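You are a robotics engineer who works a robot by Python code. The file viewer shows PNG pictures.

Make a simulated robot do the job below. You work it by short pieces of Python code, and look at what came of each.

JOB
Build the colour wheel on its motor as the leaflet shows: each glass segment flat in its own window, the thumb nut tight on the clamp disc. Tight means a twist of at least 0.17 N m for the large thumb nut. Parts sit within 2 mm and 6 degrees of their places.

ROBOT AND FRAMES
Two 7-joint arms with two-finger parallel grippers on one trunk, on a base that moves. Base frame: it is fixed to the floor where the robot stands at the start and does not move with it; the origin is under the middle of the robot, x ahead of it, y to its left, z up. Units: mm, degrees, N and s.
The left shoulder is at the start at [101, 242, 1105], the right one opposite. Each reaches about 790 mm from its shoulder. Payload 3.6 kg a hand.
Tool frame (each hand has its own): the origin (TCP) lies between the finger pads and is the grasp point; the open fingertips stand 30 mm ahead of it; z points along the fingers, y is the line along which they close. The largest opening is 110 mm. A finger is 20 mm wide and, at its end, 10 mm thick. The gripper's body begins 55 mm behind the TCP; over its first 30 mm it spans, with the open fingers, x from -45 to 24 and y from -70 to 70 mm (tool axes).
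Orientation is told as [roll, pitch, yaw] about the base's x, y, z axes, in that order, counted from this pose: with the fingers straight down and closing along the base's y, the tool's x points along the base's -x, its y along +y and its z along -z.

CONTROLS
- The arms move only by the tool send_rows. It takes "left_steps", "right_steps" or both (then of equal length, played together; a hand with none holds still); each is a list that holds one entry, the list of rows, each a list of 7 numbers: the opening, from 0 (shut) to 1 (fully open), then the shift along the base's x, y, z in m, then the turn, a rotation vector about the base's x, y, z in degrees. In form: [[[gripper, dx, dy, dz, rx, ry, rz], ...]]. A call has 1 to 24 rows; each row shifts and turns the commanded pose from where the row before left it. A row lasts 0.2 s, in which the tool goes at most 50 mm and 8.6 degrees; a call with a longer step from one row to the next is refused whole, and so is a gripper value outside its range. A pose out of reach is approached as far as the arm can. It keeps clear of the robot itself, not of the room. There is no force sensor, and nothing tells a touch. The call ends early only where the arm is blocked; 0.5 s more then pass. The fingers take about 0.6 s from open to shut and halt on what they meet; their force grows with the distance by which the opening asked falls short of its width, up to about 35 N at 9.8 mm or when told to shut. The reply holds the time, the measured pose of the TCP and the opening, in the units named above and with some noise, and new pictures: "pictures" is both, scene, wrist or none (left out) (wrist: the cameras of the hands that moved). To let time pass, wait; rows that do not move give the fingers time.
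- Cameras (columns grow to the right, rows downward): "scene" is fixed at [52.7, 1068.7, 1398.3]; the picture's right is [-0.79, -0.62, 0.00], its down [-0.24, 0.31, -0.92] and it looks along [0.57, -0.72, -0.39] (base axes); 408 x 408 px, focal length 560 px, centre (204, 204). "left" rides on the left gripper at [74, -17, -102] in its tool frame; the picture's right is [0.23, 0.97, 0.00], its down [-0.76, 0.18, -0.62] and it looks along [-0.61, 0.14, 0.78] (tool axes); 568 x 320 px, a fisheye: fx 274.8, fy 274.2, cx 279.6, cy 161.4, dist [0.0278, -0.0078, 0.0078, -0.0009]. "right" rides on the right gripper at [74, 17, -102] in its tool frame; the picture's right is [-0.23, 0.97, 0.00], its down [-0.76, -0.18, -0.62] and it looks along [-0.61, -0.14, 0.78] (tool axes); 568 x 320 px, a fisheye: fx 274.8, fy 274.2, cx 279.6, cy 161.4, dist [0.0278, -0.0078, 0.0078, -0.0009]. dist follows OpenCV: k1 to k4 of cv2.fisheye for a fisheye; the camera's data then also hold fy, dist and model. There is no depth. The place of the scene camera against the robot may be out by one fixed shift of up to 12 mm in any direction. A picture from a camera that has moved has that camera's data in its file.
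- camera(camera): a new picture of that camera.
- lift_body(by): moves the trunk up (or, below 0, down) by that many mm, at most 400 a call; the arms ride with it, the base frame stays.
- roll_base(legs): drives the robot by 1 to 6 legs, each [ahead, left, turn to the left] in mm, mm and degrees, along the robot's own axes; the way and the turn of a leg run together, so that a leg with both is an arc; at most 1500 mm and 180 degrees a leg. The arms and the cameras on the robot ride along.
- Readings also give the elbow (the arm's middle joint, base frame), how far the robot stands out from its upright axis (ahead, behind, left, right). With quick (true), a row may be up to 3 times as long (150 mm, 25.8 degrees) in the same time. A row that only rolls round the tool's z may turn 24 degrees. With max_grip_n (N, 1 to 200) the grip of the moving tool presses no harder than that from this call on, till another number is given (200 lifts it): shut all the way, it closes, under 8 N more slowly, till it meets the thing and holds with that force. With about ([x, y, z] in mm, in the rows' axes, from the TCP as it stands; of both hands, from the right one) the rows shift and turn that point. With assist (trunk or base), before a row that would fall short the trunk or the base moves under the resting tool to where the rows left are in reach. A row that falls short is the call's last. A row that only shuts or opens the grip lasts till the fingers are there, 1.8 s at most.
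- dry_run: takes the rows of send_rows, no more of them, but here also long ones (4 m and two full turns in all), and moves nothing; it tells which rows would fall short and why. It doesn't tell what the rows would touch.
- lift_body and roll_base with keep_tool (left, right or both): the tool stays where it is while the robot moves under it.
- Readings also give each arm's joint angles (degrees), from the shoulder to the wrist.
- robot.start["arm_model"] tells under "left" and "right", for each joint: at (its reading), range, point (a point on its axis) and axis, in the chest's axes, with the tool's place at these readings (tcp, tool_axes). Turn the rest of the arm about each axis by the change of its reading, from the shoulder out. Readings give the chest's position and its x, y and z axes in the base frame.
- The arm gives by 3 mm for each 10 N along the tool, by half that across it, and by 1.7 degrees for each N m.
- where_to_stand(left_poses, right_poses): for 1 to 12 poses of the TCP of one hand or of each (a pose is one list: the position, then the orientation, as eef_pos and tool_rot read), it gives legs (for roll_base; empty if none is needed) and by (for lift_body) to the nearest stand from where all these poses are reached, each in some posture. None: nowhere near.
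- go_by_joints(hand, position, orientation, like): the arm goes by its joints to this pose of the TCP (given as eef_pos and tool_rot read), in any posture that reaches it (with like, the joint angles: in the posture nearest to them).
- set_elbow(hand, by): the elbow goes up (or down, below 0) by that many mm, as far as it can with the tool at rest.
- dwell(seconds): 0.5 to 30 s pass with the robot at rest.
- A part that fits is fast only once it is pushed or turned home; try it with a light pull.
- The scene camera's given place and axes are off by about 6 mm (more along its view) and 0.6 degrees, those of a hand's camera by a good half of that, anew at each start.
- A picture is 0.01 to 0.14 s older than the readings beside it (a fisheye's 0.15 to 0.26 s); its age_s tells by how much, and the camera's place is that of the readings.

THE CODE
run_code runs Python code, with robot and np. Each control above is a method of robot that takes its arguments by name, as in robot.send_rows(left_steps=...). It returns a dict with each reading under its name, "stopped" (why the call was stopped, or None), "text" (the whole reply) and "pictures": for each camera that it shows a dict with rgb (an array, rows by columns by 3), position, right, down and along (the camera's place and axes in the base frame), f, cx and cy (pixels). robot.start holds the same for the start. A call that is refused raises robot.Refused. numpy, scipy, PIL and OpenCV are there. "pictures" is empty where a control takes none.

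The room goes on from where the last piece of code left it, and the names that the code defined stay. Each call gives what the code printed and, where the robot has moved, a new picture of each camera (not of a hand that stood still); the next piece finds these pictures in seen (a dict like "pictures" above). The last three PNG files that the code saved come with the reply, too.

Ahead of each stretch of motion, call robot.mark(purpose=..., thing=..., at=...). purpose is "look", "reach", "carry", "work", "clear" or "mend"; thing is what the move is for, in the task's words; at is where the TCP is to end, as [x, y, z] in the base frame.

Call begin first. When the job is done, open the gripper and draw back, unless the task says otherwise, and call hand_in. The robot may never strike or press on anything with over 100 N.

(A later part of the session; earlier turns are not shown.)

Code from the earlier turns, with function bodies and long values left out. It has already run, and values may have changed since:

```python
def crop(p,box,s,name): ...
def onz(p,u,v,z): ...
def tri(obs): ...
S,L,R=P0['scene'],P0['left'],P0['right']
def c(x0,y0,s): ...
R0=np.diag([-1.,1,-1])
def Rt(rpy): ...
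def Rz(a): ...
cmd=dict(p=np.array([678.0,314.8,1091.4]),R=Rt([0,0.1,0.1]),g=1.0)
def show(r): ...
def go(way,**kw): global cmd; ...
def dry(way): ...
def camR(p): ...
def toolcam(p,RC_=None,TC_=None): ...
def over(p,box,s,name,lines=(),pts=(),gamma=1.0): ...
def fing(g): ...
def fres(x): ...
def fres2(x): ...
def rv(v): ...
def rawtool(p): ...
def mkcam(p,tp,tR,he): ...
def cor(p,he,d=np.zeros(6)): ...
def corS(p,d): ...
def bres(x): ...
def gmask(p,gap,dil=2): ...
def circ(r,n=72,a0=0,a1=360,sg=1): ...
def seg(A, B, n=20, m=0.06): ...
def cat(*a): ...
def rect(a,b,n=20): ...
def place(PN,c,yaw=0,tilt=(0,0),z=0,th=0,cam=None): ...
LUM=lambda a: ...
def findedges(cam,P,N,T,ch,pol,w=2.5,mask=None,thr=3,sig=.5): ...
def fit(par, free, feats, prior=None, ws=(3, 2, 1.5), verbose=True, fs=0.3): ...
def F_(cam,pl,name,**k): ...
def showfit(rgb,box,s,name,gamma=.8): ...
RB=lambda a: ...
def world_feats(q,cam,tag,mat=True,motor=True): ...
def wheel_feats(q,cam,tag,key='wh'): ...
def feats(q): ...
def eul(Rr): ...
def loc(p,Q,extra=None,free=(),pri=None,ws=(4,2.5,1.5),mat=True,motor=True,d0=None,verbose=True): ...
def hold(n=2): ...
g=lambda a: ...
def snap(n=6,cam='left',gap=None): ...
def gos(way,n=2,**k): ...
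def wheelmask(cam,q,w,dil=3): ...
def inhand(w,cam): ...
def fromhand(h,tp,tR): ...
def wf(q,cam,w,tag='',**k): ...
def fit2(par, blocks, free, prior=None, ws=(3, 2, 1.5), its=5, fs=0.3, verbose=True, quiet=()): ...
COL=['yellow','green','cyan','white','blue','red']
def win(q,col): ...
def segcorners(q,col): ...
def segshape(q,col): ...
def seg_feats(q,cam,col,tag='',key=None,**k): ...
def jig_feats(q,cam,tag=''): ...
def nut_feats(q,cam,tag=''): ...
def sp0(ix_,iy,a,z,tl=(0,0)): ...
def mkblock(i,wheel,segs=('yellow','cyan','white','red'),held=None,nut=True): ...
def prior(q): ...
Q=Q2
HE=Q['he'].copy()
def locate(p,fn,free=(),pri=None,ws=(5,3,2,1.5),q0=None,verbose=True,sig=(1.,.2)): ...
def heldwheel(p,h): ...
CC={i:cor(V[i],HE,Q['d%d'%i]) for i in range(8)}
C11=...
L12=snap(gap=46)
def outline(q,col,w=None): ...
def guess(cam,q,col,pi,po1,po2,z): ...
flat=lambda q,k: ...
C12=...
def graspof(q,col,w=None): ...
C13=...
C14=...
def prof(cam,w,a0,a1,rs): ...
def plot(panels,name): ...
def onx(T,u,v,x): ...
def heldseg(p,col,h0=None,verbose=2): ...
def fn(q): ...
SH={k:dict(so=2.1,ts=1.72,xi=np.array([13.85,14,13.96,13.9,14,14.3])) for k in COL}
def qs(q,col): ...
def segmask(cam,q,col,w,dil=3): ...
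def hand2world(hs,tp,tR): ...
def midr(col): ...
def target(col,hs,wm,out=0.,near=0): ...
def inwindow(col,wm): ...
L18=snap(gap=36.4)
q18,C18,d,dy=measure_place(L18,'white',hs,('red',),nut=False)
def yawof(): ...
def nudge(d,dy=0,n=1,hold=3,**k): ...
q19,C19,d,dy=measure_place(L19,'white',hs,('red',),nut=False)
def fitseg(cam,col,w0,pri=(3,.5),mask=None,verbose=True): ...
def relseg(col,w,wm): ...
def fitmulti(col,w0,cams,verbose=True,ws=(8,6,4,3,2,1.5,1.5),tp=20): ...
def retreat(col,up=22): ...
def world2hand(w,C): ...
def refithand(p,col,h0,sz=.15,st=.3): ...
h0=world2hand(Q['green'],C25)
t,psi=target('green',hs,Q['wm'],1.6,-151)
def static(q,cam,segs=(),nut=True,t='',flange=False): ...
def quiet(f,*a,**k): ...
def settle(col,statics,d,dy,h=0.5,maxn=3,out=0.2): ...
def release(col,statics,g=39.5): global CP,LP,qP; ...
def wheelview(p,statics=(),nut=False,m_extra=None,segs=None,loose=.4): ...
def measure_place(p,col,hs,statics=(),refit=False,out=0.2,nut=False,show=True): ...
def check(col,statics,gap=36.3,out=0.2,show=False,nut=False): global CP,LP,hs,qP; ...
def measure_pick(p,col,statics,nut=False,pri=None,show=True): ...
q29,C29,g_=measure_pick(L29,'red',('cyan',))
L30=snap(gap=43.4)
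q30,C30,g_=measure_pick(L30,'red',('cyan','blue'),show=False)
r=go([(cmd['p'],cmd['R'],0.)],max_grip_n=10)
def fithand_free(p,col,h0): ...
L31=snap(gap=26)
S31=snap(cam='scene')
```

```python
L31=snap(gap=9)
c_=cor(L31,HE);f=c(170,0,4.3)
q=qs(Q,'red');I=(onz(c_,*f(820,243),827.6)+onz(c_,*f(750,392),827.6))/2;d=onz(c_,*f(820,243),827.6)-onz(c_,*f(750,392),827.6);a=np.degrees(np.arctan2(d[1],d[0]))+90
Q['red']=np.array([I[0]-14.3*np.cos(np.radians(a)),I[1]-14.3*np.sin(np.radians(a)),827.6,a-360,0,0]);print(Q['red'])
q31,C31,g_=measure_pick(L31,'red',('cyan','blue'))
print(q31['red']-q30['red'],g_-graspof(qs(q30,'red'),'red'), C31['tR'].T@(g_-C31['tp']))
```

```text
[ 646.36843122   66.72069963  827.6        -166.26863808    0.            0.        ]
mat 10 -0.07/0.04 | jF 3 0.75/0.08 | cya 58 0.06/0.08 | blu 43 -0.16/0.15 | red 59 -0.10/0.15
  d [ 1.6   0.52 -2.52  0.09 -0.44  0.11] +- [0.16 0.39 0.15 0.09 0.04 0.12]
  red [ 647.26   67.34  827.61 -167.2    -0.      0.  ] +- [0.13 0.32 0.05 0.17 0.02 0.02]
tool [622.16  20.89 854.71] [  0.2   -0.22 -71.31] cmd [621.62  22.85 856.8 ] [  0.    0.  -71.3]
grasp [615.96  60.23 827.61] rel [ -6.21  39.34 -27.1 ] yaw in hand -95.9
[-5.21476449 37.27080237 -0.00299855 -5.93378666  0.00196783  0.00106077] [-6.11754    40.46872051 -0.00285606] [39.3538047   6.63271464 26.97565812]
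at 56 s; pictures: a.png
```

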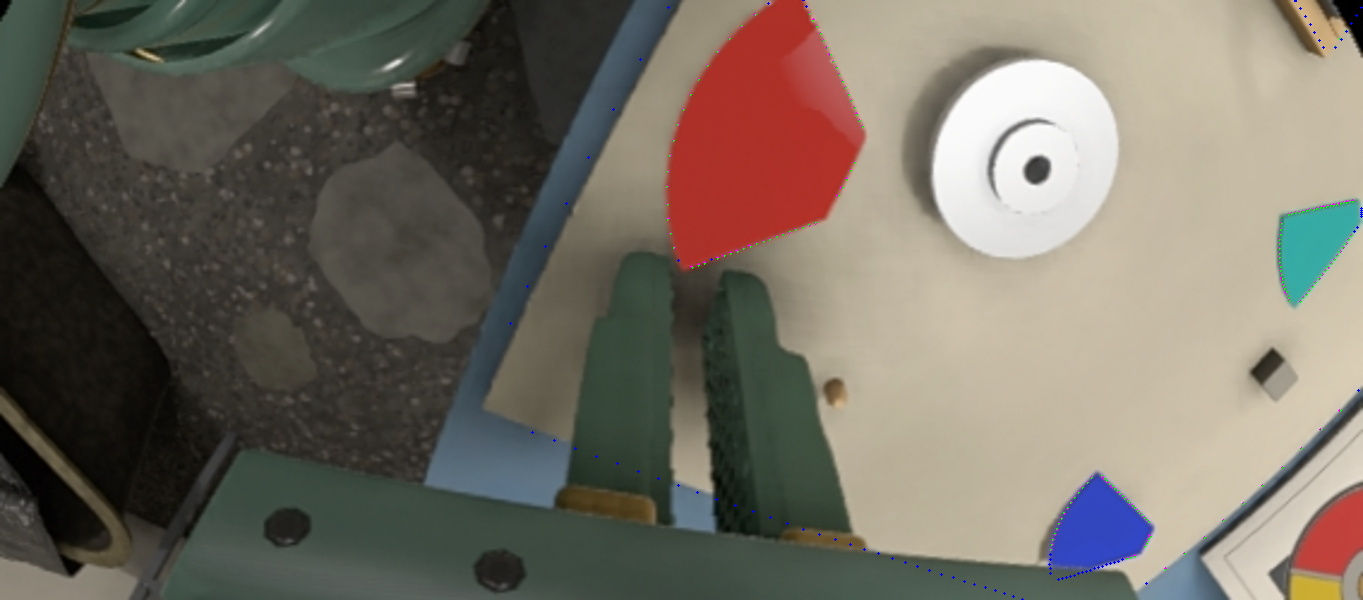

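```python
Q['red']=q31['red'].copy()
GR=lambda a:a[...,2]-a[...,0]
def disc_feats(q,cam,t='',key='disc'):
    w=q[key];o=[]
    pl=place(circ(q['rd'],60),w[:3],0,w[3:5],cam=cam)
    o.append(F_(cam,pl,t+'dF',ch=GR,pol=-1,use=~pl[3],thr=2.5))
    o.append(F_(cam,pl,t+'dN',pol=-1,use=pl[3]))
    pl=place(circ(q['rb'],40),w[:3],0,w[3:5],z=q['hb'],cam=cam)
    o.append(F_(cam,pl,t+'bN',pol=-1,use=pl[3]))
    pl=place(circ(q['rdh'],20),w[:3],0,w[3:5],z=q['hb'],cam=cam)
    o.append(F_(cam,pl,t+'dh',pol=1))
    return o
X,e=tri([(C12,374/2.4-.5,94/2.4-.5),(C30,433,70.5),(C29,1028/2.4-.5,146/2.4-.5),(C11,*c(190,0,5)(438,939)),(C18,481.5,39.5)]);print(X,e)
q=dict(Q,disc=[X[0],X[1],X[2]-3,0,0],rd=21.3,rb=9.3,hb=3.,rdh=2.9)
cams={'12':C12,'13':C13,'14':C14,'11':C11,'18':C18,'19':C19,'2':CC[2],'29':C29,'30':C30}
qd=fit2(q,[(lambda q:[f for k,c_ in cams.items() for f in disc_feats(q,c_,k)],None)],['disc','rd','rb','hb','rdh'],lambda q:[q['disc'][3:]/.1],ws=(4,3,2,1.5))
showfit(L12['rgb'],(105,0,215,90),9,'a.png')
crop(L18,(440,0,520,80),11,'b.png');crop(S,(243,225,273,250),30,'c.png')
```

```text
[658.81446877  91.10977366 839.29194991] [[0.2, 1.5], [-0.1, -2.1], [0.4, -0.6], [0.1, 0.3], [0.2, -0.5]]
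12dF 32 -0.14/0.23 | 12dN 15 0.58/0.25 | 12bN 18 0.20/0.23 | 12dh 20 -0.18/0.36 | 13dF 34 -0.03/0.15 | 13dN 26 0.12/0.34 | 13bN 19 -0.17/0.24 | 13dh 20 -0.06/0.12 | 14dF 33 0.02/0.11 | 14dN 27 0.24/0.21 | 14bN 19 -0.08/0.36 | 14dh 20 -0.07/0.16 | 11dF 33 -0.33/0.22 | 11dN 27 0.02/0.23 | 11bN 20 0.24/0.34 | 11dh 20 0.22/0.37 | 18dF 33 0.11/0.13 | 18dN 25 -0.39/0.29 | 18bN 19 -0.31/0.36 | 18dh 20 0.09/0.33 | 19dF 33 0.11/0.13 | 19dN 26 -0.24/0.27 | 19bN 19 -0.35/0.33 | 19dh 20 0.12/0.19 | 2dF 31 0.01/0.14 | 2dN 29 -0.31/0.51 | 2bN 20 0.25/0.21 | 2dh 20 0.15/0.22 | 29dF 23 -0.09/0.85 | 29dN 17 -0.42/1.18 | 29bN 13 -0.55/0.96 | 29dh 10 0.07/0.96 | 30dF 16 -0.44/0.86 | 30dN 15 -0.11/1.42 | 30bN 9 -0.21/1.16 | 30dh 8 0.04/0.95
  disc [658.78  91.61 836.23  -0.13  -0.03] +- [0.02 0.02 0.03 0.07 0.06]
  rd 21.93 +- [0.02]
  rb 9.86 +- [0.03]
  hb 3.19 +- [0.04]
  rdh 3.08 +- [0.02]
at 56 s; pictures: a.png, b.png, c.png
```

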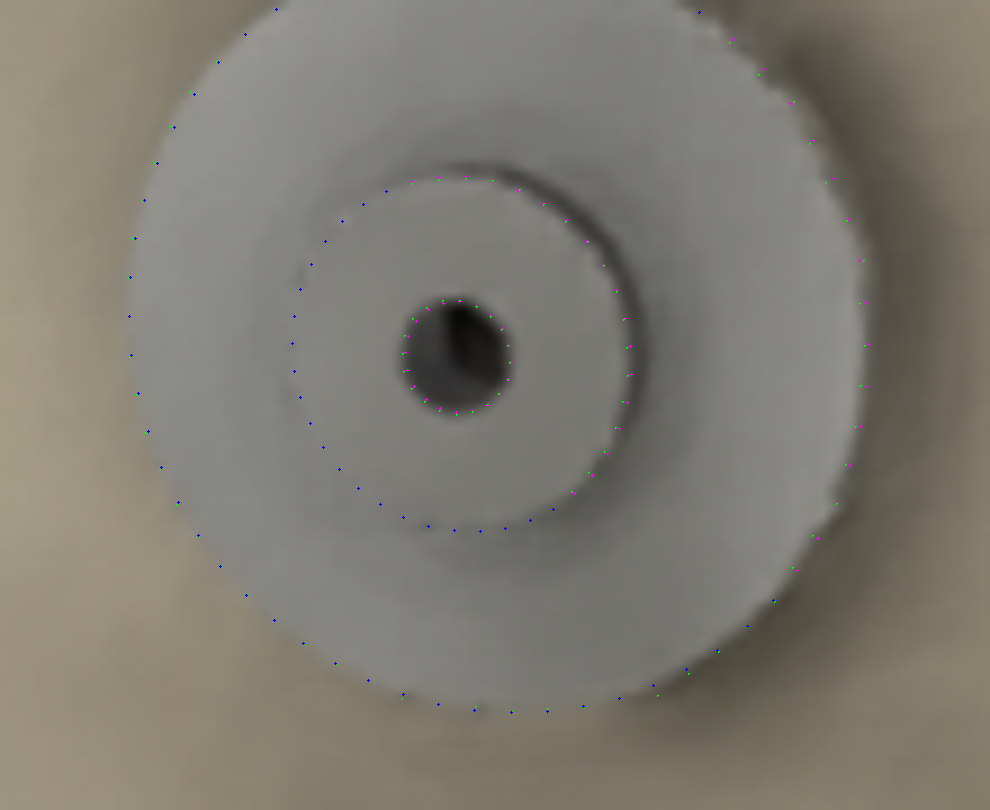

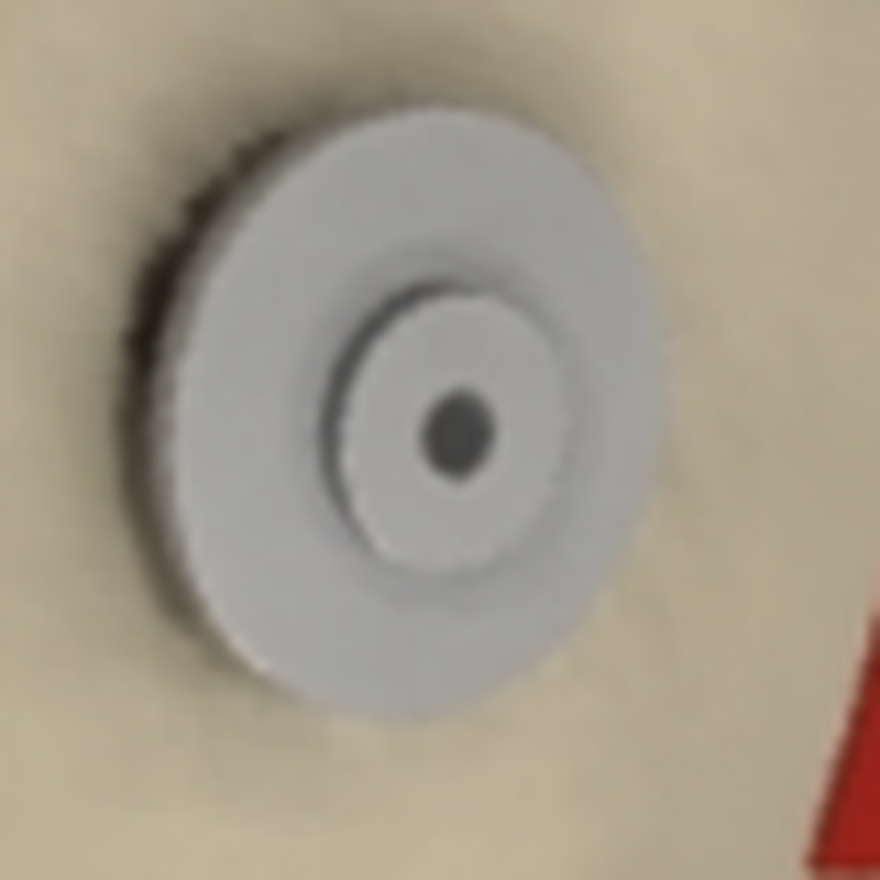

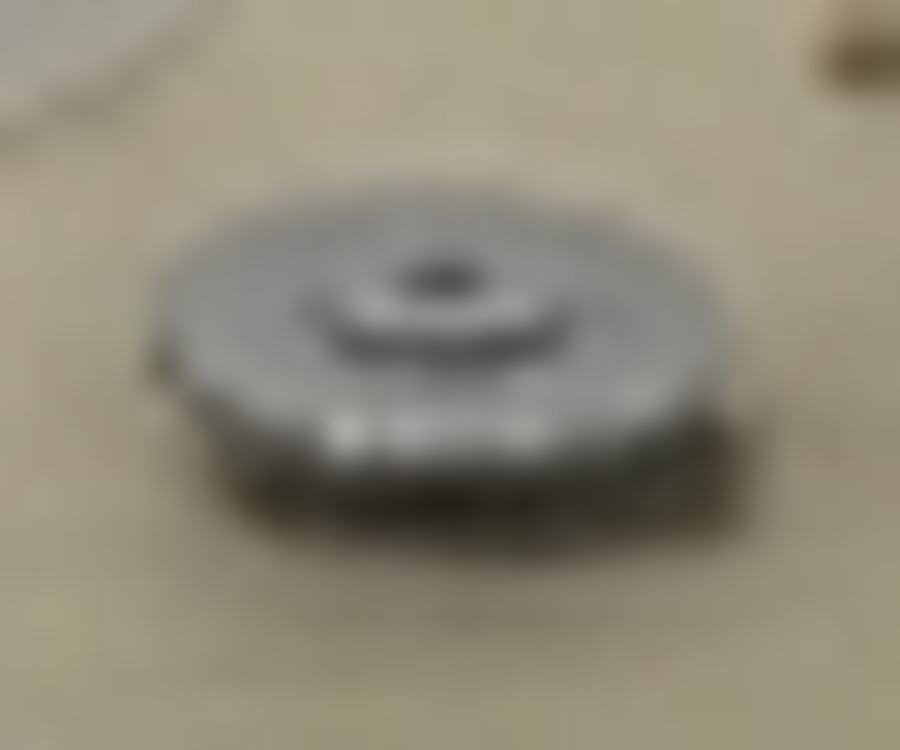

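```python
for k in('disc','rd','rb','hb','rdh'):Q[k]=qd[k]
DISC=[True]
def static(q,cam,segs=(),nut=True,t='',flange=False):
    o=world_feats(q,cam,t,motor=False)+jig_feats(q,cam,t)
    if nut:o+=nut_feats(q,cam,t)
    for s__ in segs:
        if s__=='disc':o+=disc_feats(q,cam,t)
        else:o+=seg_feats(qs(q,s__),cam,s__,t)
    return o
q31,C31,g_=measure_pick(L31,'red',('cyan','blue','disc'),show=False)
Q['red']=q31['red'].copy()
a=np.radians(Q['red'][3]+180);u=np.array([np.cos(a),np.sin(a)]);v=np.array([-u[1],u[0]])
for gap in(41,43):
  for lat in(0,-3,-5):
    print(gap,lat,round(np.linalg.norm(g_[:2]+u*(gap/2+11)+v*(10+lat)-Q['disc'][:2])-21.9,1))
```

```text
mat 11 -0.02/0.06 | jF 3 0.63/0.14 | jN 6 -0.86/0.04 | cya 58 -0.02/0.19 | blu 43 0.01/0.23 | dF 35 0.11/0.13 | dN 25 0.37/0.16 | bN 18 -0.02/0.44 | dh 20 0.00/0.17 | red 59 -0.14/0.19
  d [ 0.48  1.01 -1.71  0.1  -0.34 -0.07] +- [0.08 0.05 0.14 0.04 0.03 0.02]
  red [ 646.56   67.96  827.62 -166.96   -0.      0.  ] +- [0.06 0.13 0.05 0.18 0.02 0.02]
tool [621.05  21.38 855.52] [  0.11  -0.17 -71.49] cmd [621.62  22.85 856.8 ] [  0.    0.  -71.3]
grasp [615.29  60.71 827.62] rel [ -5.76  39.33 -27.9 ] yaw in hand -95.47
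41 0 -1.3
41 -3 0.3
41 -5 1.6
43 0 -2.2
43 -3 -0.5
43 -5 0.8
at 56 s; pictures: none, as the robot has not moved
```

```python
tgt=g_[:2]-5.5*v-0.7*u;print(tgt)
robot.mark(purpose="mend",thing="red glass segment",at=[*tgt.round(1),855.6])
off=cmd['p']-C31['tp']
r=gos([(cmd['p']+[0,0,12],cmd['R'],30,2),([*(tgt+off[:2]*[1,.5]),869],-77,41,3)],n=3)
L32=snap(gap=41)
q32,C32,g_=measure_pick(L32,'red',('cyan','blue','disc'))
print('to go',g_[:2]-5.5*v-0.7*u-C32['tp'][:2])
```

```text
[615.84809831  55.19775949]
t 58.2 pos [616.8, 55.4, 869.0] rot [0.1, -0.1, -76.9] gap 40.9 q [97.2, 24.4, -93.1, 123.0, 116.3, -107.0, 55.9] stopped None
cmd [616.42  55.94 869.  ]
mat 12 -0.08/0.09 | jF 5 0.43/0.19 | jN 9 -0.67/0.07 | cya 65 -0.06/0.12 | blu 39 0.03/0.23 | dF 35 0.11/0.20 | dN 25 0.36/0.26 | bN 19 0.02/0.28 | dh 20 -0.03/0.13 | red 65 -0.18/0.22
  d [ 0.22 -0.57 -1.75  0.16 -0.2  -0.09] +- [0.07 0.06 0.14 0.04 0.04 0.02]
  red [ 647.27   70.57  827.62 -165.1    -0.      0.  ] +- [0.07 0.12 0.05 0.16 0.02 0.02]
tool [616.58  53.57 867.15] [  0.37  -0.02 -76.95] cmd [616.42  55.94 869.  ] [  0.   0. -77.]
grasp [616.25  62.31 827.62] rel [ -0.33   8.75 -39.54] yaw in hand -88.15
to go [0.22864767 3.23138563]
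at 58 s; pictures: scene, left, a.png
```

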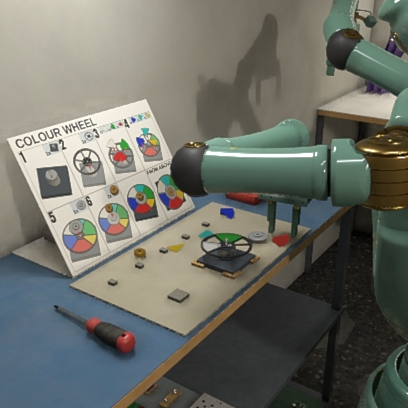

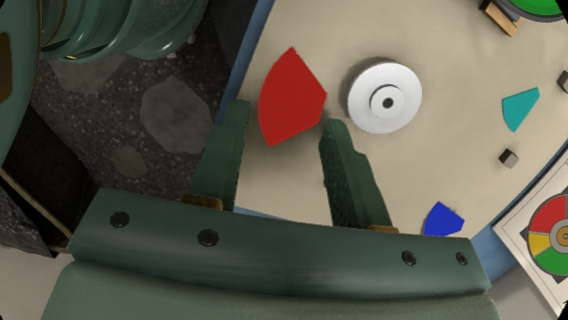

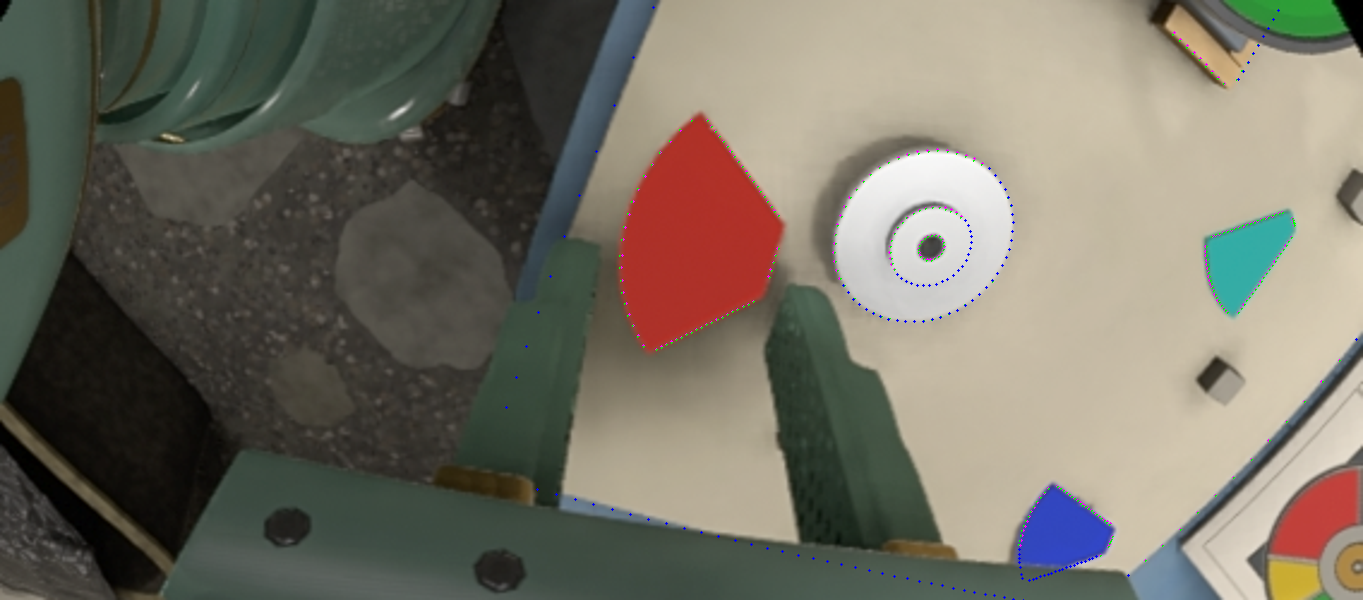

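```python
Q['red']=q32['red'].copy()
a=np.radians(Q['red'][3]+180);u=np.array([np.cos(a),np.sin(a)]);v=np.array([-u[1],u[0]])
d=g_[:2]-8*v-0.4*u-C32['tp'][:2];print(d)
r=gos([(cmd['p']+[*d,-3],-75.2,None,1),(cmd['p']+[*d,-10.3],-75.2,None,3)],n=3)
L33=snap(gap=41)
q33,C33,g_=measure_pick(L33,'red',('cyan','blue','disc'),show=False)
rel=C33['tp'][:2]-g_[:2];print('along',rel@u,'lat',rel@v)
crop(L33,(200,40,440,190),5.4,'b.png')
```

```text
[1.34002889 0.91362711]
t 59.7 pos [617.4, 55.4, 858.5] rot [0.2, -0.1, -75.5] gap 40.9 q [95.8, 24.6, -93.9, 122.4, 114.3, -106.2, 56.5] stopped None
cmd [617.76  56.85 858.7 ]
mat 11 0.05/0.19 | jF 5 0.40/0.22 | jN 9 -0.87/0.07 | cya 65 -0.05/0.12 | blu 27 0.01/0.31 | dF 28 0.11/0.25 | dN 22 0.48/0.15 | bN 19 0.07/0.36 | dh 20 -0.06/0.19 | red 65 -0.15/0.18
  d [ 0.79 -0.93 -1.83  0.14 -0.3  -0.09] +- [0.08 0.05 0.13 0.05 0.04 0.03]
  red [ 647.27   70.67  827.62 -165.27   -0.      0.  ] +- [0.07 0.11 0.05 0.13 0.02 0.02]
tool [618.07  54.98 856.4 ] [  0.41   0.05 -75.47] cmd [617.76  56.85 858.7 ] [  0.    0.  -75.2]
grasp [616.23  62.51 827.62] rel [ -1.84   7.53 -28.77] yaw in hand -89.79
along -0.15753094949726415 lat -7.745645196829926
at 60 s; pictures: scene, left, b.png
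```

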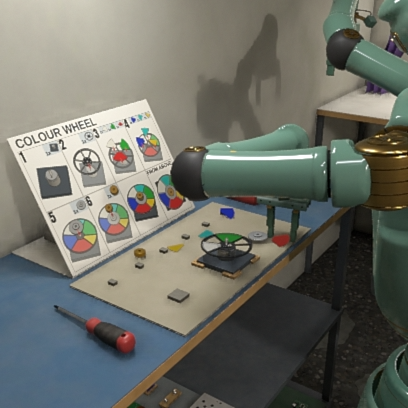

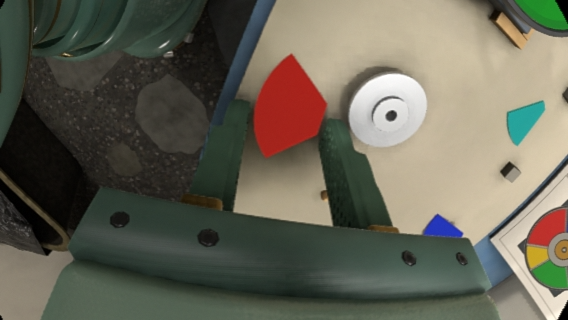

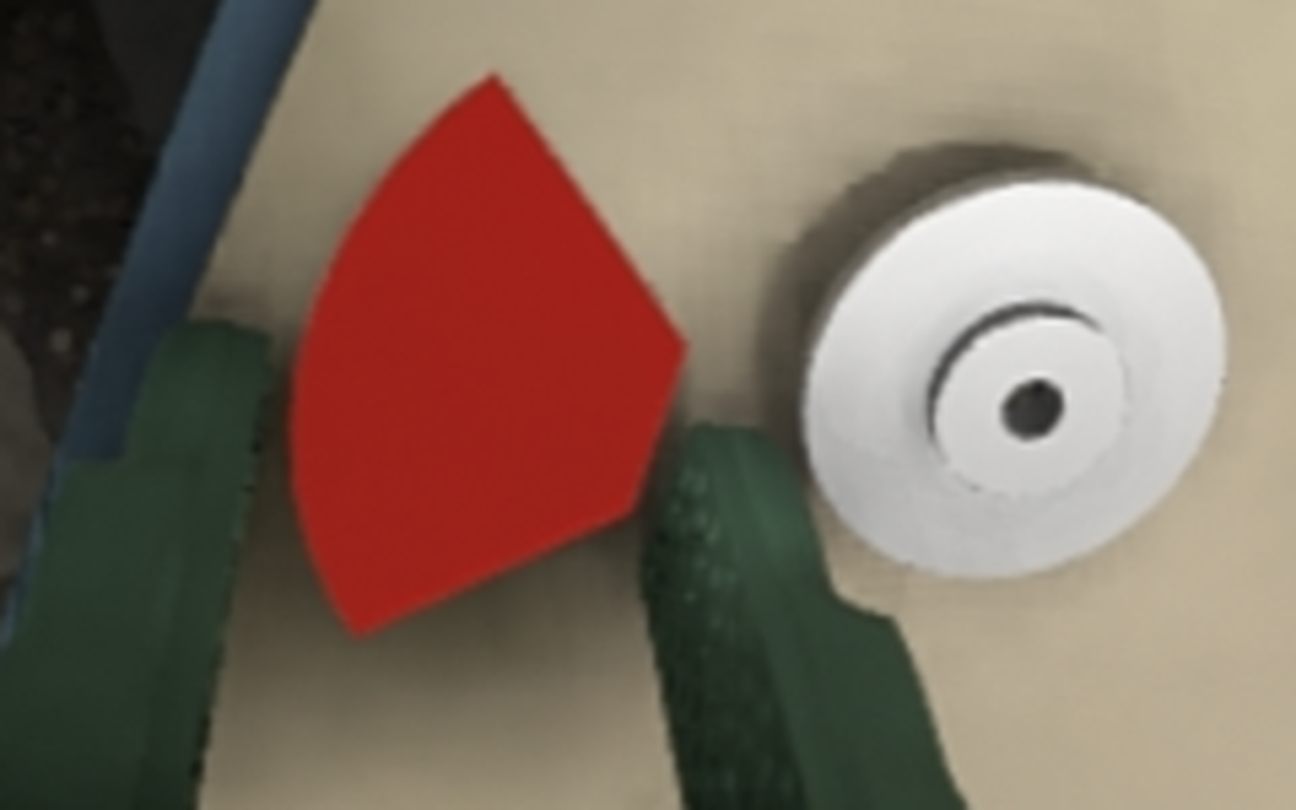

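```python
d=2.7*v-1.2*u
r=go([(cmd['p']+[*d,0],cmd['R'],None,1),(cmd['p']+[*d,-1.3],cmd['R'],None,1),(cmd['p']+[*d,-1.3],cmd['R'],None,2)])
L34=snap(gap=41)
q34,C34,g_=measure_pick(L34,'red',('cyan','blue','disc'),show=False)
rel=C34['tp'][:2]-g_[:2];print('along',rel@u,'lat',rel@v)
if rel@v>-6.3 and C34['tp'][2]<855.9:
    r=go([(cmd['p'],cmd['R'],0.)],max_grip_n=7)
L35=snap(gap=36.3)
crop(L35,(200,40,440,190),5.4,'b.png')
```

```text
t 60.6 pos [615.8, 58.7, 856.4] rot [0.2, -0.1, -75.5] gap 40.9 q [95.7, 25.0, -94.0, 123.0, 113.9, -106.1, 56.7] stopped None
cmd [615.91  59.15 857.4 ]
mat 11 0.04/0.16 | jF 5 0.37/0.38 | jN 9 -0.86/0.07 | cya 65 -0.06/0.10 | blu 21 0.02/0.14 | dF 26 0.10/0.17 | dN 22 0.39/0.20 | bN 18 -0.05/0.33 | dh 20 0.05/0.12 | red 60 -0.15/0.13
  d [ 1.58 -1.44 -2.15  0.24 -0.25 -0.08] +- [0.08 0.06 0.13 0.05 0.04 0.03]
  red [ 647.23   70.65  827.62 -165.24   -0.01    0.  ] +- [0.07 0.1  0.05 0.13 0.02 0.02]
tool [616.39  57.13 854.89] [  0.41   0.01 -75.45] cmd [615.91  59.15 857.4 ] [  0.    0.  -75.2]
grasp [616.19  62.47 827.62] rel [ -0.19   5.35 -27.27] yaw in hand -89.78
along -1.188921474676622 lat -5.214818765231071
t 61.4 pos [615.5, 58.8, 856.4] rot [0.2, -0.1, -75.5] gap 36.6 q [95.7, 25.0, -94.1, 123.0, 113.9, -106.1, 56.7] stopped None
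cmd [615.91  59.15 857.4 ]
at 61 s; pictures: scene, left, b.png
```

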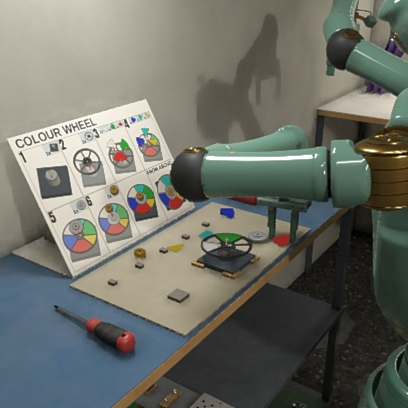

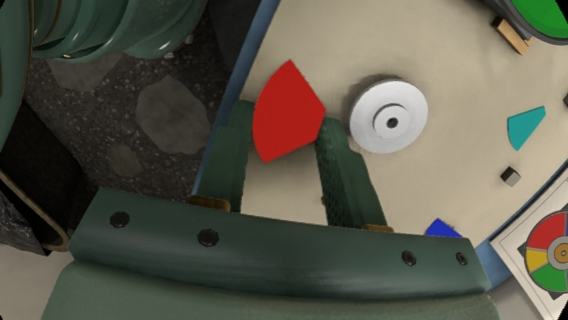

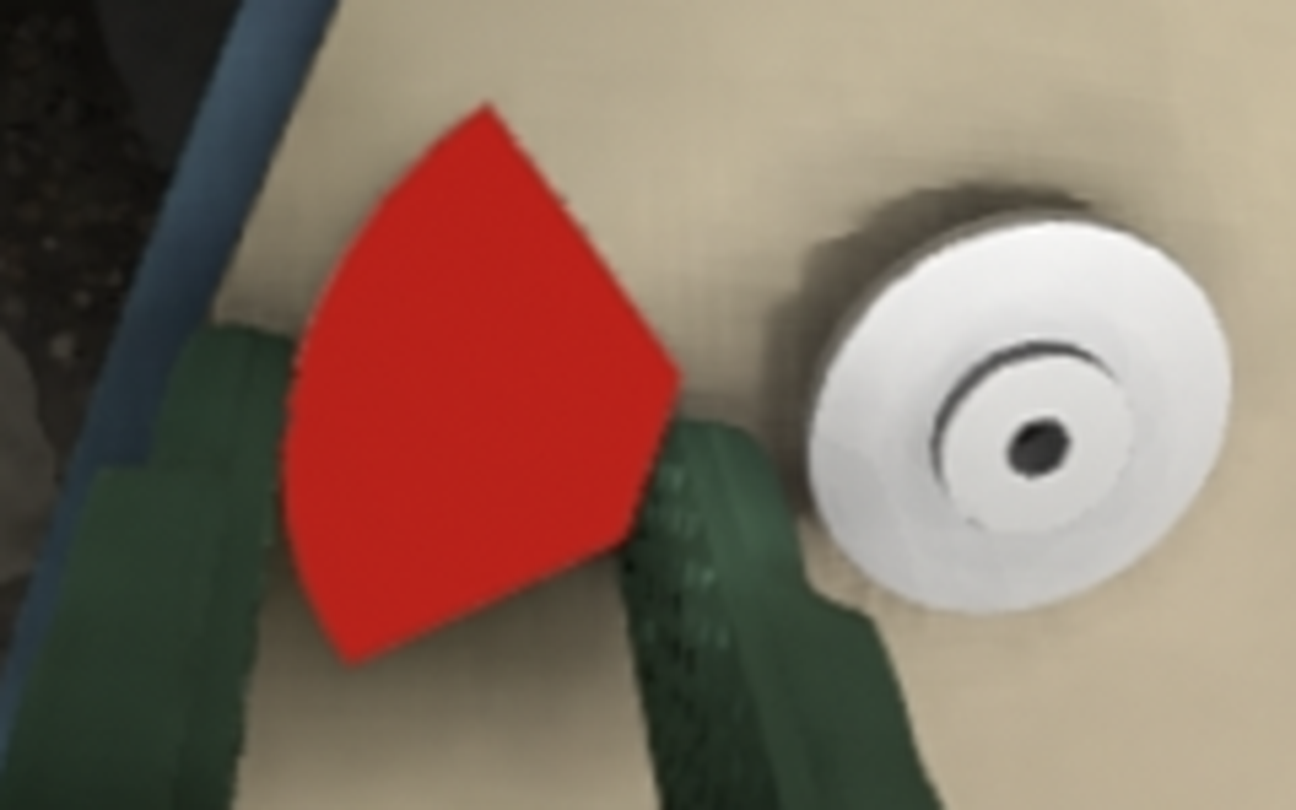

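```python
robot.mark(purpose="carry",thing="red glass segment",at=[623,211,898])
r=gos([(cmd['p']+[0,0,6],cmd['R'],None,2),(cmd['p']+[-1,3,24],cmd['R'],None,2)],n=2,max_grip_n=10)
L36=snap(gap=36.3)
h0=world2hand(q34['red'],C34);print(h0);h0[1]=32.1;h0[2]=-28;h0[4:]=0
hs=refithand(L36,'red',h0,sz=1.,st=1.)
hs=fithand_free(L36,'red',h0)
showfit(L36['rgb'],(220,40,360,180),7,'b.png')
```

```text
t 62.7 pos [614.7, 62.7, 880.4] rot [0.1, -0.1, -75.5] gap 36.3 q [99.4, 25.9, -93.1, 124.5, 118.4, -106.6, 57.2] stopped None
cmd [614.91  62.15 881.4 ]
[ -5.33813782  33.05871947 -27.51202755 -89.78382445  -0.416182    -0.01507149]
red 65 -0.01/0.13
  _s [ -5.67  31.68 -26.75 -90.11  -1.42   0.44] +- [0.2  0.05 0.34 0.14 0.48 0.47]
red 65 0.00/0.08
  _s [ -4.68  31.69 -28.   -90.17  -0.24  -0.02] +- [0.12 0.05 0.05 0.12 0.23 0.23]
  so 1.7 +- [0.07]
  xi [13.85 14.   13.96 13.9  14.   13.57] +- [0.5  0.5  0.5  0.5  0.5  0.09]
at 63 s; pictures: scene, left, b.png
```

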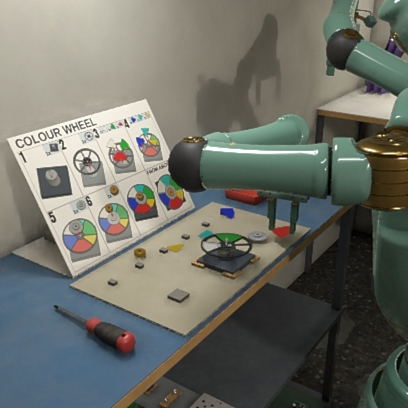

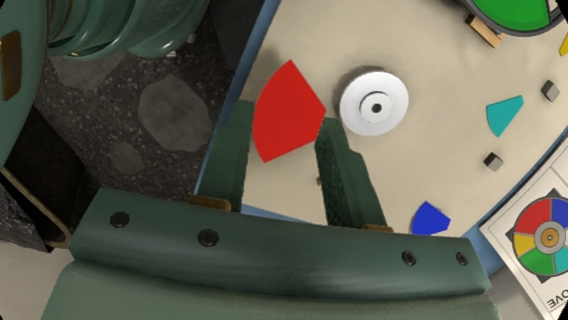

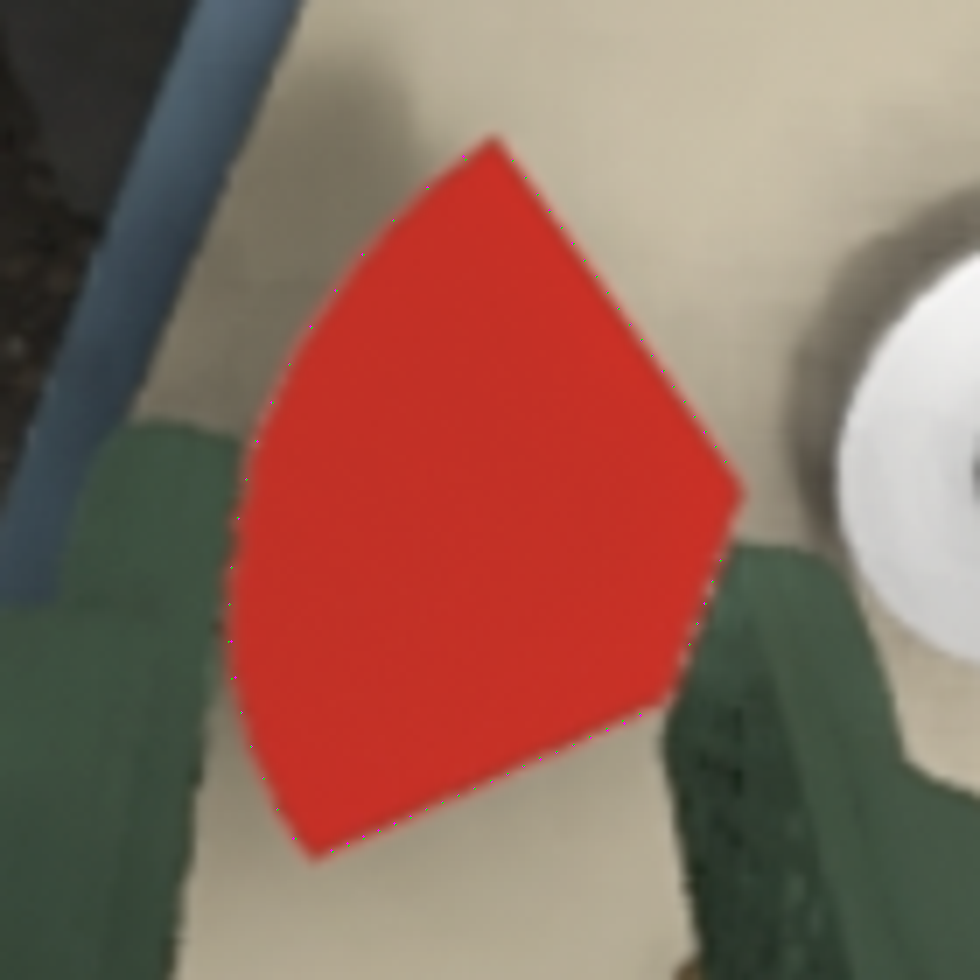

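```python
t,psi=target('red',hs,Q['wm'],1.6,-90);print(t,psi)
r=gos([([617,110,920],-80,None),([*(t+[0,-30]),924],psi+2,None),([*t,917],psi,None,2)],n=3)
d,dy=check('red',('cyan','yellow','disc'),show=True)
```

```text
[621.93559217 212.65362953] -89.25326228542156
t 64.7 pos [622.4, 210.7, 917.6] rot [-0.1, -0.2, -89.4] gap 36.3 q [99.3, 56.5, -85.4, 134.1, 126.9, -113.1, 25.3] stopped None
cmd [621.94 212.65 917.  ]
hand [ -4.82  31.71 -27.99 -90.18  -0.33  -0.05]
Ro 80 0.04/0.17 | Ri 19 0.05/0.08 | sp 25 -0.09/0.28 | mk 6 0.25/0.02 | mat 32 0.06/0.08 | jF 13 -0.18/0.17 | jN 12 0.09/0.18 | cya 53 -0.06/0.08 | yel 65 0.05/0.11 | dF 12 0.02/0.16 | dN 28 -0.08/0.41 | bN 19 0.05/0.14 | dh 20 0.20/0.15
  d [ 0.44 -1.44  0.52 -0.12  0.1  -0.17] +- [0.07 0.1  0.1  0.04 0.03 0.03]
  wm [ 654.22  218.37  867.96 -177.21    0.      0.12] +- [0.07 0.08 0.08 0.09 0.09 0.08]
tool [622.87 210.36 917.42] [ -0.28  -0.16 -89.59] cmd [621.94 212.65 917.  ] [  0.     0.   -89.25]
segment: radial 0.27 side 2.75 yaw -0.51 bottom above wheel 19.94 tips above wheel 19.76 tilt [-0.21  0.61]
to go [  0.04   2.75 -19.76] dyaw 0.51
at 65 s; pictures: scene, left, a.png
```

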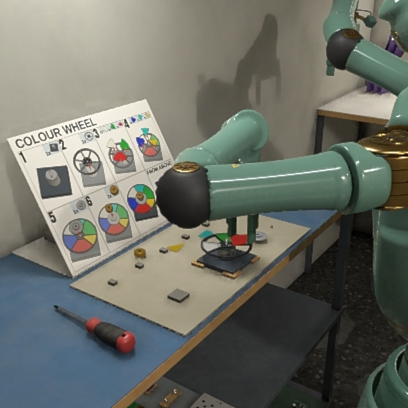

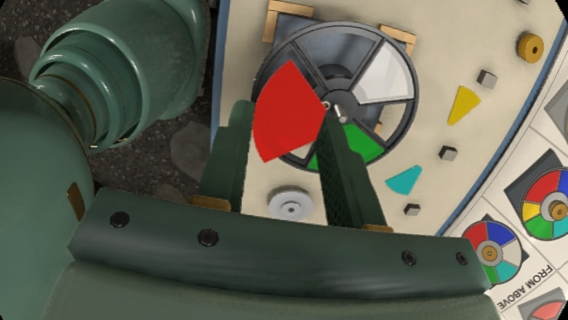

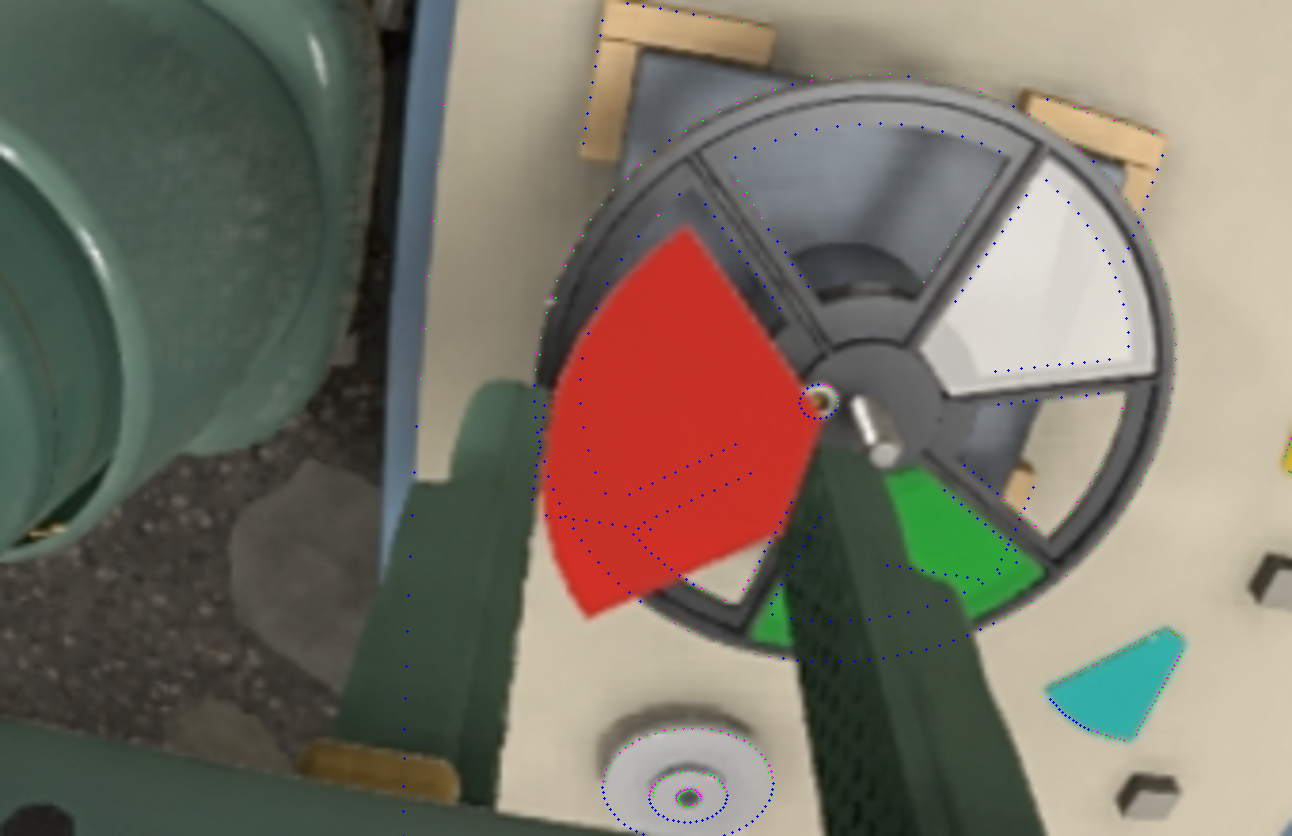

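```python
R_=Rz(.45)@cmd['R'];p_=cmd['p']+[-1.3,2.3,0]
r=gos([(p_+[0,0,-3],R_,None,1),(p_+[0,0,-17.3],R_,None,4)],n=3)
d,dy=check('red',('cyan','yellow','disc'))
ok,d,dy=settle('red',('cyan','yellow','disc'),d,dy,maxn=3)
showfit(LP['rgb'],(190,0,450,220),4.6,'a.png')
```

```text
t 66.3 pos [620.3, 213.4, 899.7] rot [-0.2, -0.2, -89.0] gap 36.3 q [96.3, 57.2, -85.9, 134.6, 122.8, -111.5, 24.6] stopped None
cmd [620.64 214.95 899.7 ]
hand [ -4.84  31.77 -27.97 -90.09  -0.46  -0.2 ]
Ro 70 0.09/0.12 | Ri 27 0.08/0.06 | sp 30 -0.05/0.25 | mat 26 0.09/0.10 | jF 13 -0.20/0.23 | jN 18 -0.01/0.11 | cya 47 -0.05/0.05 | yel 65 0.02/0.10 | dN 14 -0.02/0.46
  d [ 0.71 -1.4   0.08 -0.07  0.15 -0.19] +- [0.08 0.08 0.11 0.04 0.04 0.02]
  wm [ 654.22  218.21  867.98 -177.2     0.01    0.15] +- [0.08 0.06 0.08 0.08 0.09 0.07]
tool [620.37 213.34 899.94] [ -0.35  -0.07 -89.02] cmd [620.64 214.95 899.7 ] [  0.    0.  -88.8]
segment: radial 2.76 side -0.42 yaw 0.15 bottom above wheel 2.54 tips above wheel 2.26 tilt [-0.29  0.8 ]
to go [ 2.57 -0.39 -2.26] dyaw -0.15
t 67.2 pos [622.3, 214.3, 898.9] rot [-0.1, -0.1, -88.7] gap 36.3 q [96.0, 57.1, -85.9, 134.0, 122.5, -111.4, 24.1] stopped None
cmd [622.69 214.64 898.12]
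hand [ -4.77  31.72 -27.94 -90.29  -0.63  -0.38]
Ro 84 0.06/0.11 | Ri 27 0.08/0.07 | sp 33 -0.01/0.33 | mat 27 0.04/0.08 | jF 13 -0.31/0.16 | jN 18 -0.01/0.09 | cya 44 -0.04/0.05 | yel 65 0.02/0.09 | dN 13 0.07/0.21
  d [-0.21 -0.43  0.3   0.01  0.13 -0.22] +- [0.08 0.07 0.1  0.04 0.04 0.02]
  wm [ 654.3   218.15  867.94 -177.16   -0.02    0.18] +- [0.08 0.06 0.08 0.08 0.09 0.07]
tool [623.13 213.88 898.5 ] [ -0.36  -0.03 -88.95] cmd [622.69 214.64 898.12] [  0.    0.  -88.8]
segment: radial 0.13 side -1.07 yaw -0.02 bottom above wheel 1.26 tips above wheel 0.85 tilt [-0.43  0.98]
to go [-0.06 -1.07 -0.85] dyaw 0.02
t 67.9 pos [622.6, 212.9, 898.6] rot [-0.1, 0.0, -88.7] gap 36.3 q [96.2, 56.8, -85.9, 133.9, 122.6, -111.5, 24.4] stopped None
cmd [622.65 213.79 898.12]
hand [ -4.81  31.68 -27.92 -90.27  -0.73  -0.43]
Ro 78 0.07/0.13 | Ri 26 0.09/0.09 | sp 32 0.02/0.33 | mat 26 0.09/0.08 | jF 13 -0.29/0.16 | jN 18 0.02/0.12 | cya 45 -0.03/0.05 | yel 65 0.02/0.12 | dN 14 -0.00/0.41
  d [-0.27 -0.66 -0.15 -0.06  0.16 -0.23] +- [0.08 0.08 0.1  0.04 0.04 0.02]
  wm [ 654.27  218.19  867.97 -177.15   -0.02    0.16] +- [0.08 0.06 0.08 0.09 0.09 0.07]
tool [623.2  212.64 898.87] [ -0.39  -0.04 -89.01] cmd [622.65 213.79 898.12] [  0.    0.  -88.8]
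segment: radial 0.11 side 0.18 yaw -0.07 bottom above wheel 1.67 tips above wheel 1.19 tilt [-0.49  1.11]
to go [-0.09  0.18 -1.19] dyaw 0.07
READY
at 68 s; pictures: scene, left, a.png
```

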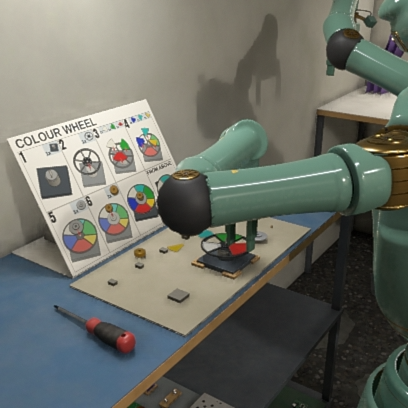

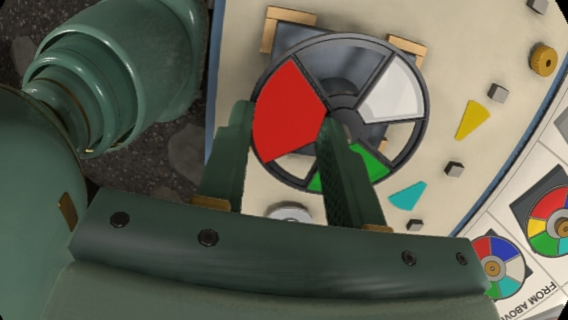

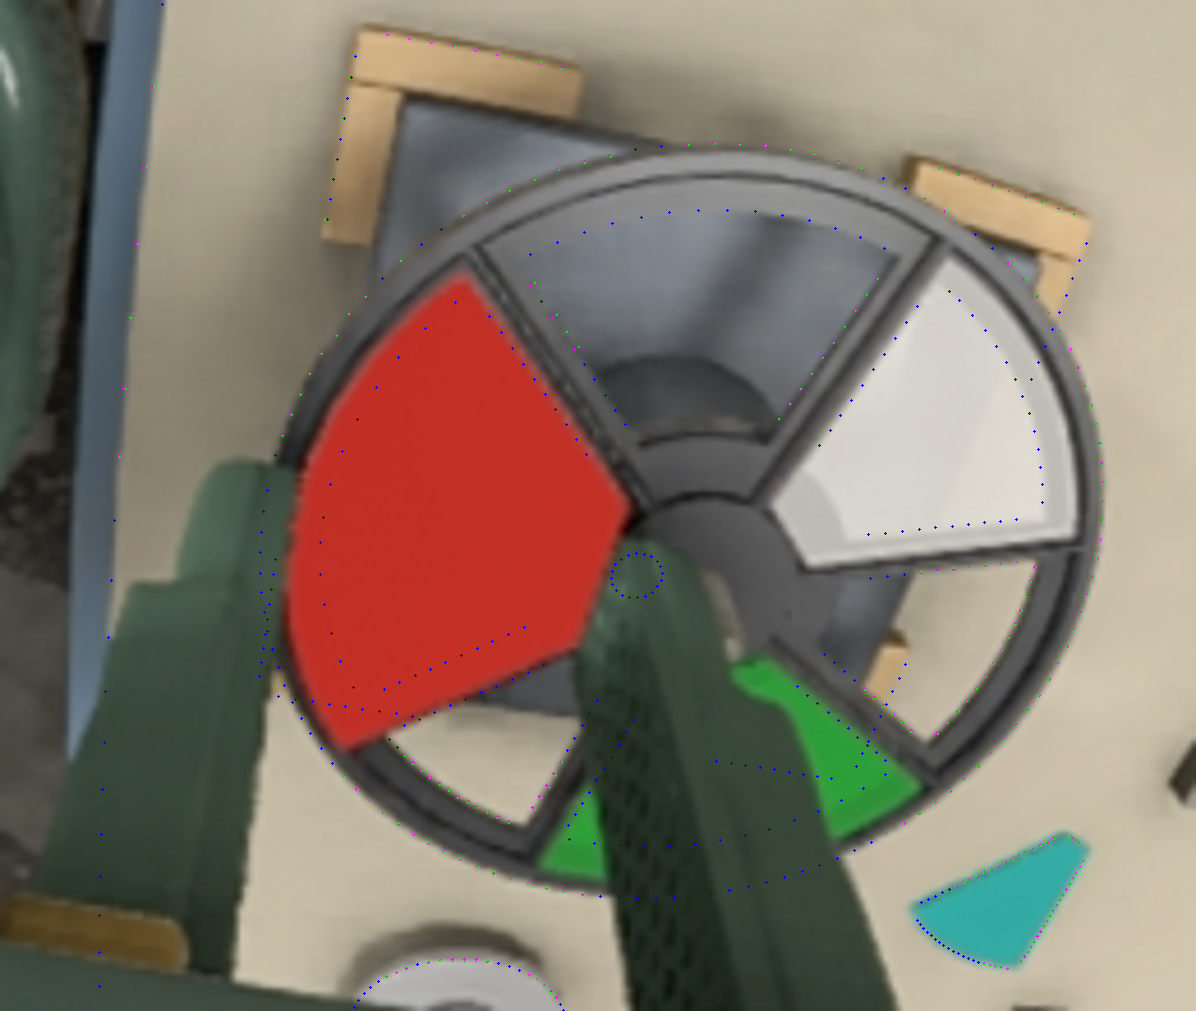

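```python
release('red',('cyan','yellow','disc'))
crop(LP,(220,20,440,210),5.5,'b.png')
```

```text
t 68.9 pos [622.6, 213.7, 898.9] rot [-0.4, -0.2, -88.9] gap 38.9 q [96.2, 57.0, -85.9, 134.1, 122.8, -111.5, 24.3] stopped None
cmd [620.85 213.76 899.12]
wheel [ 654.3   218.14  867.95 -177.     -0.01    0.2 ] moved [ 0.03 -0.04 -0.03  0.15  0.02  0.04] tool [621.83 212.9  899.18]
red radial 0.33 side -0.32 top 1.40 yaw -0.21 corner heights [1.23 1.66 1.31 1.12]
at 69 s; pictures: scene, b.png
```

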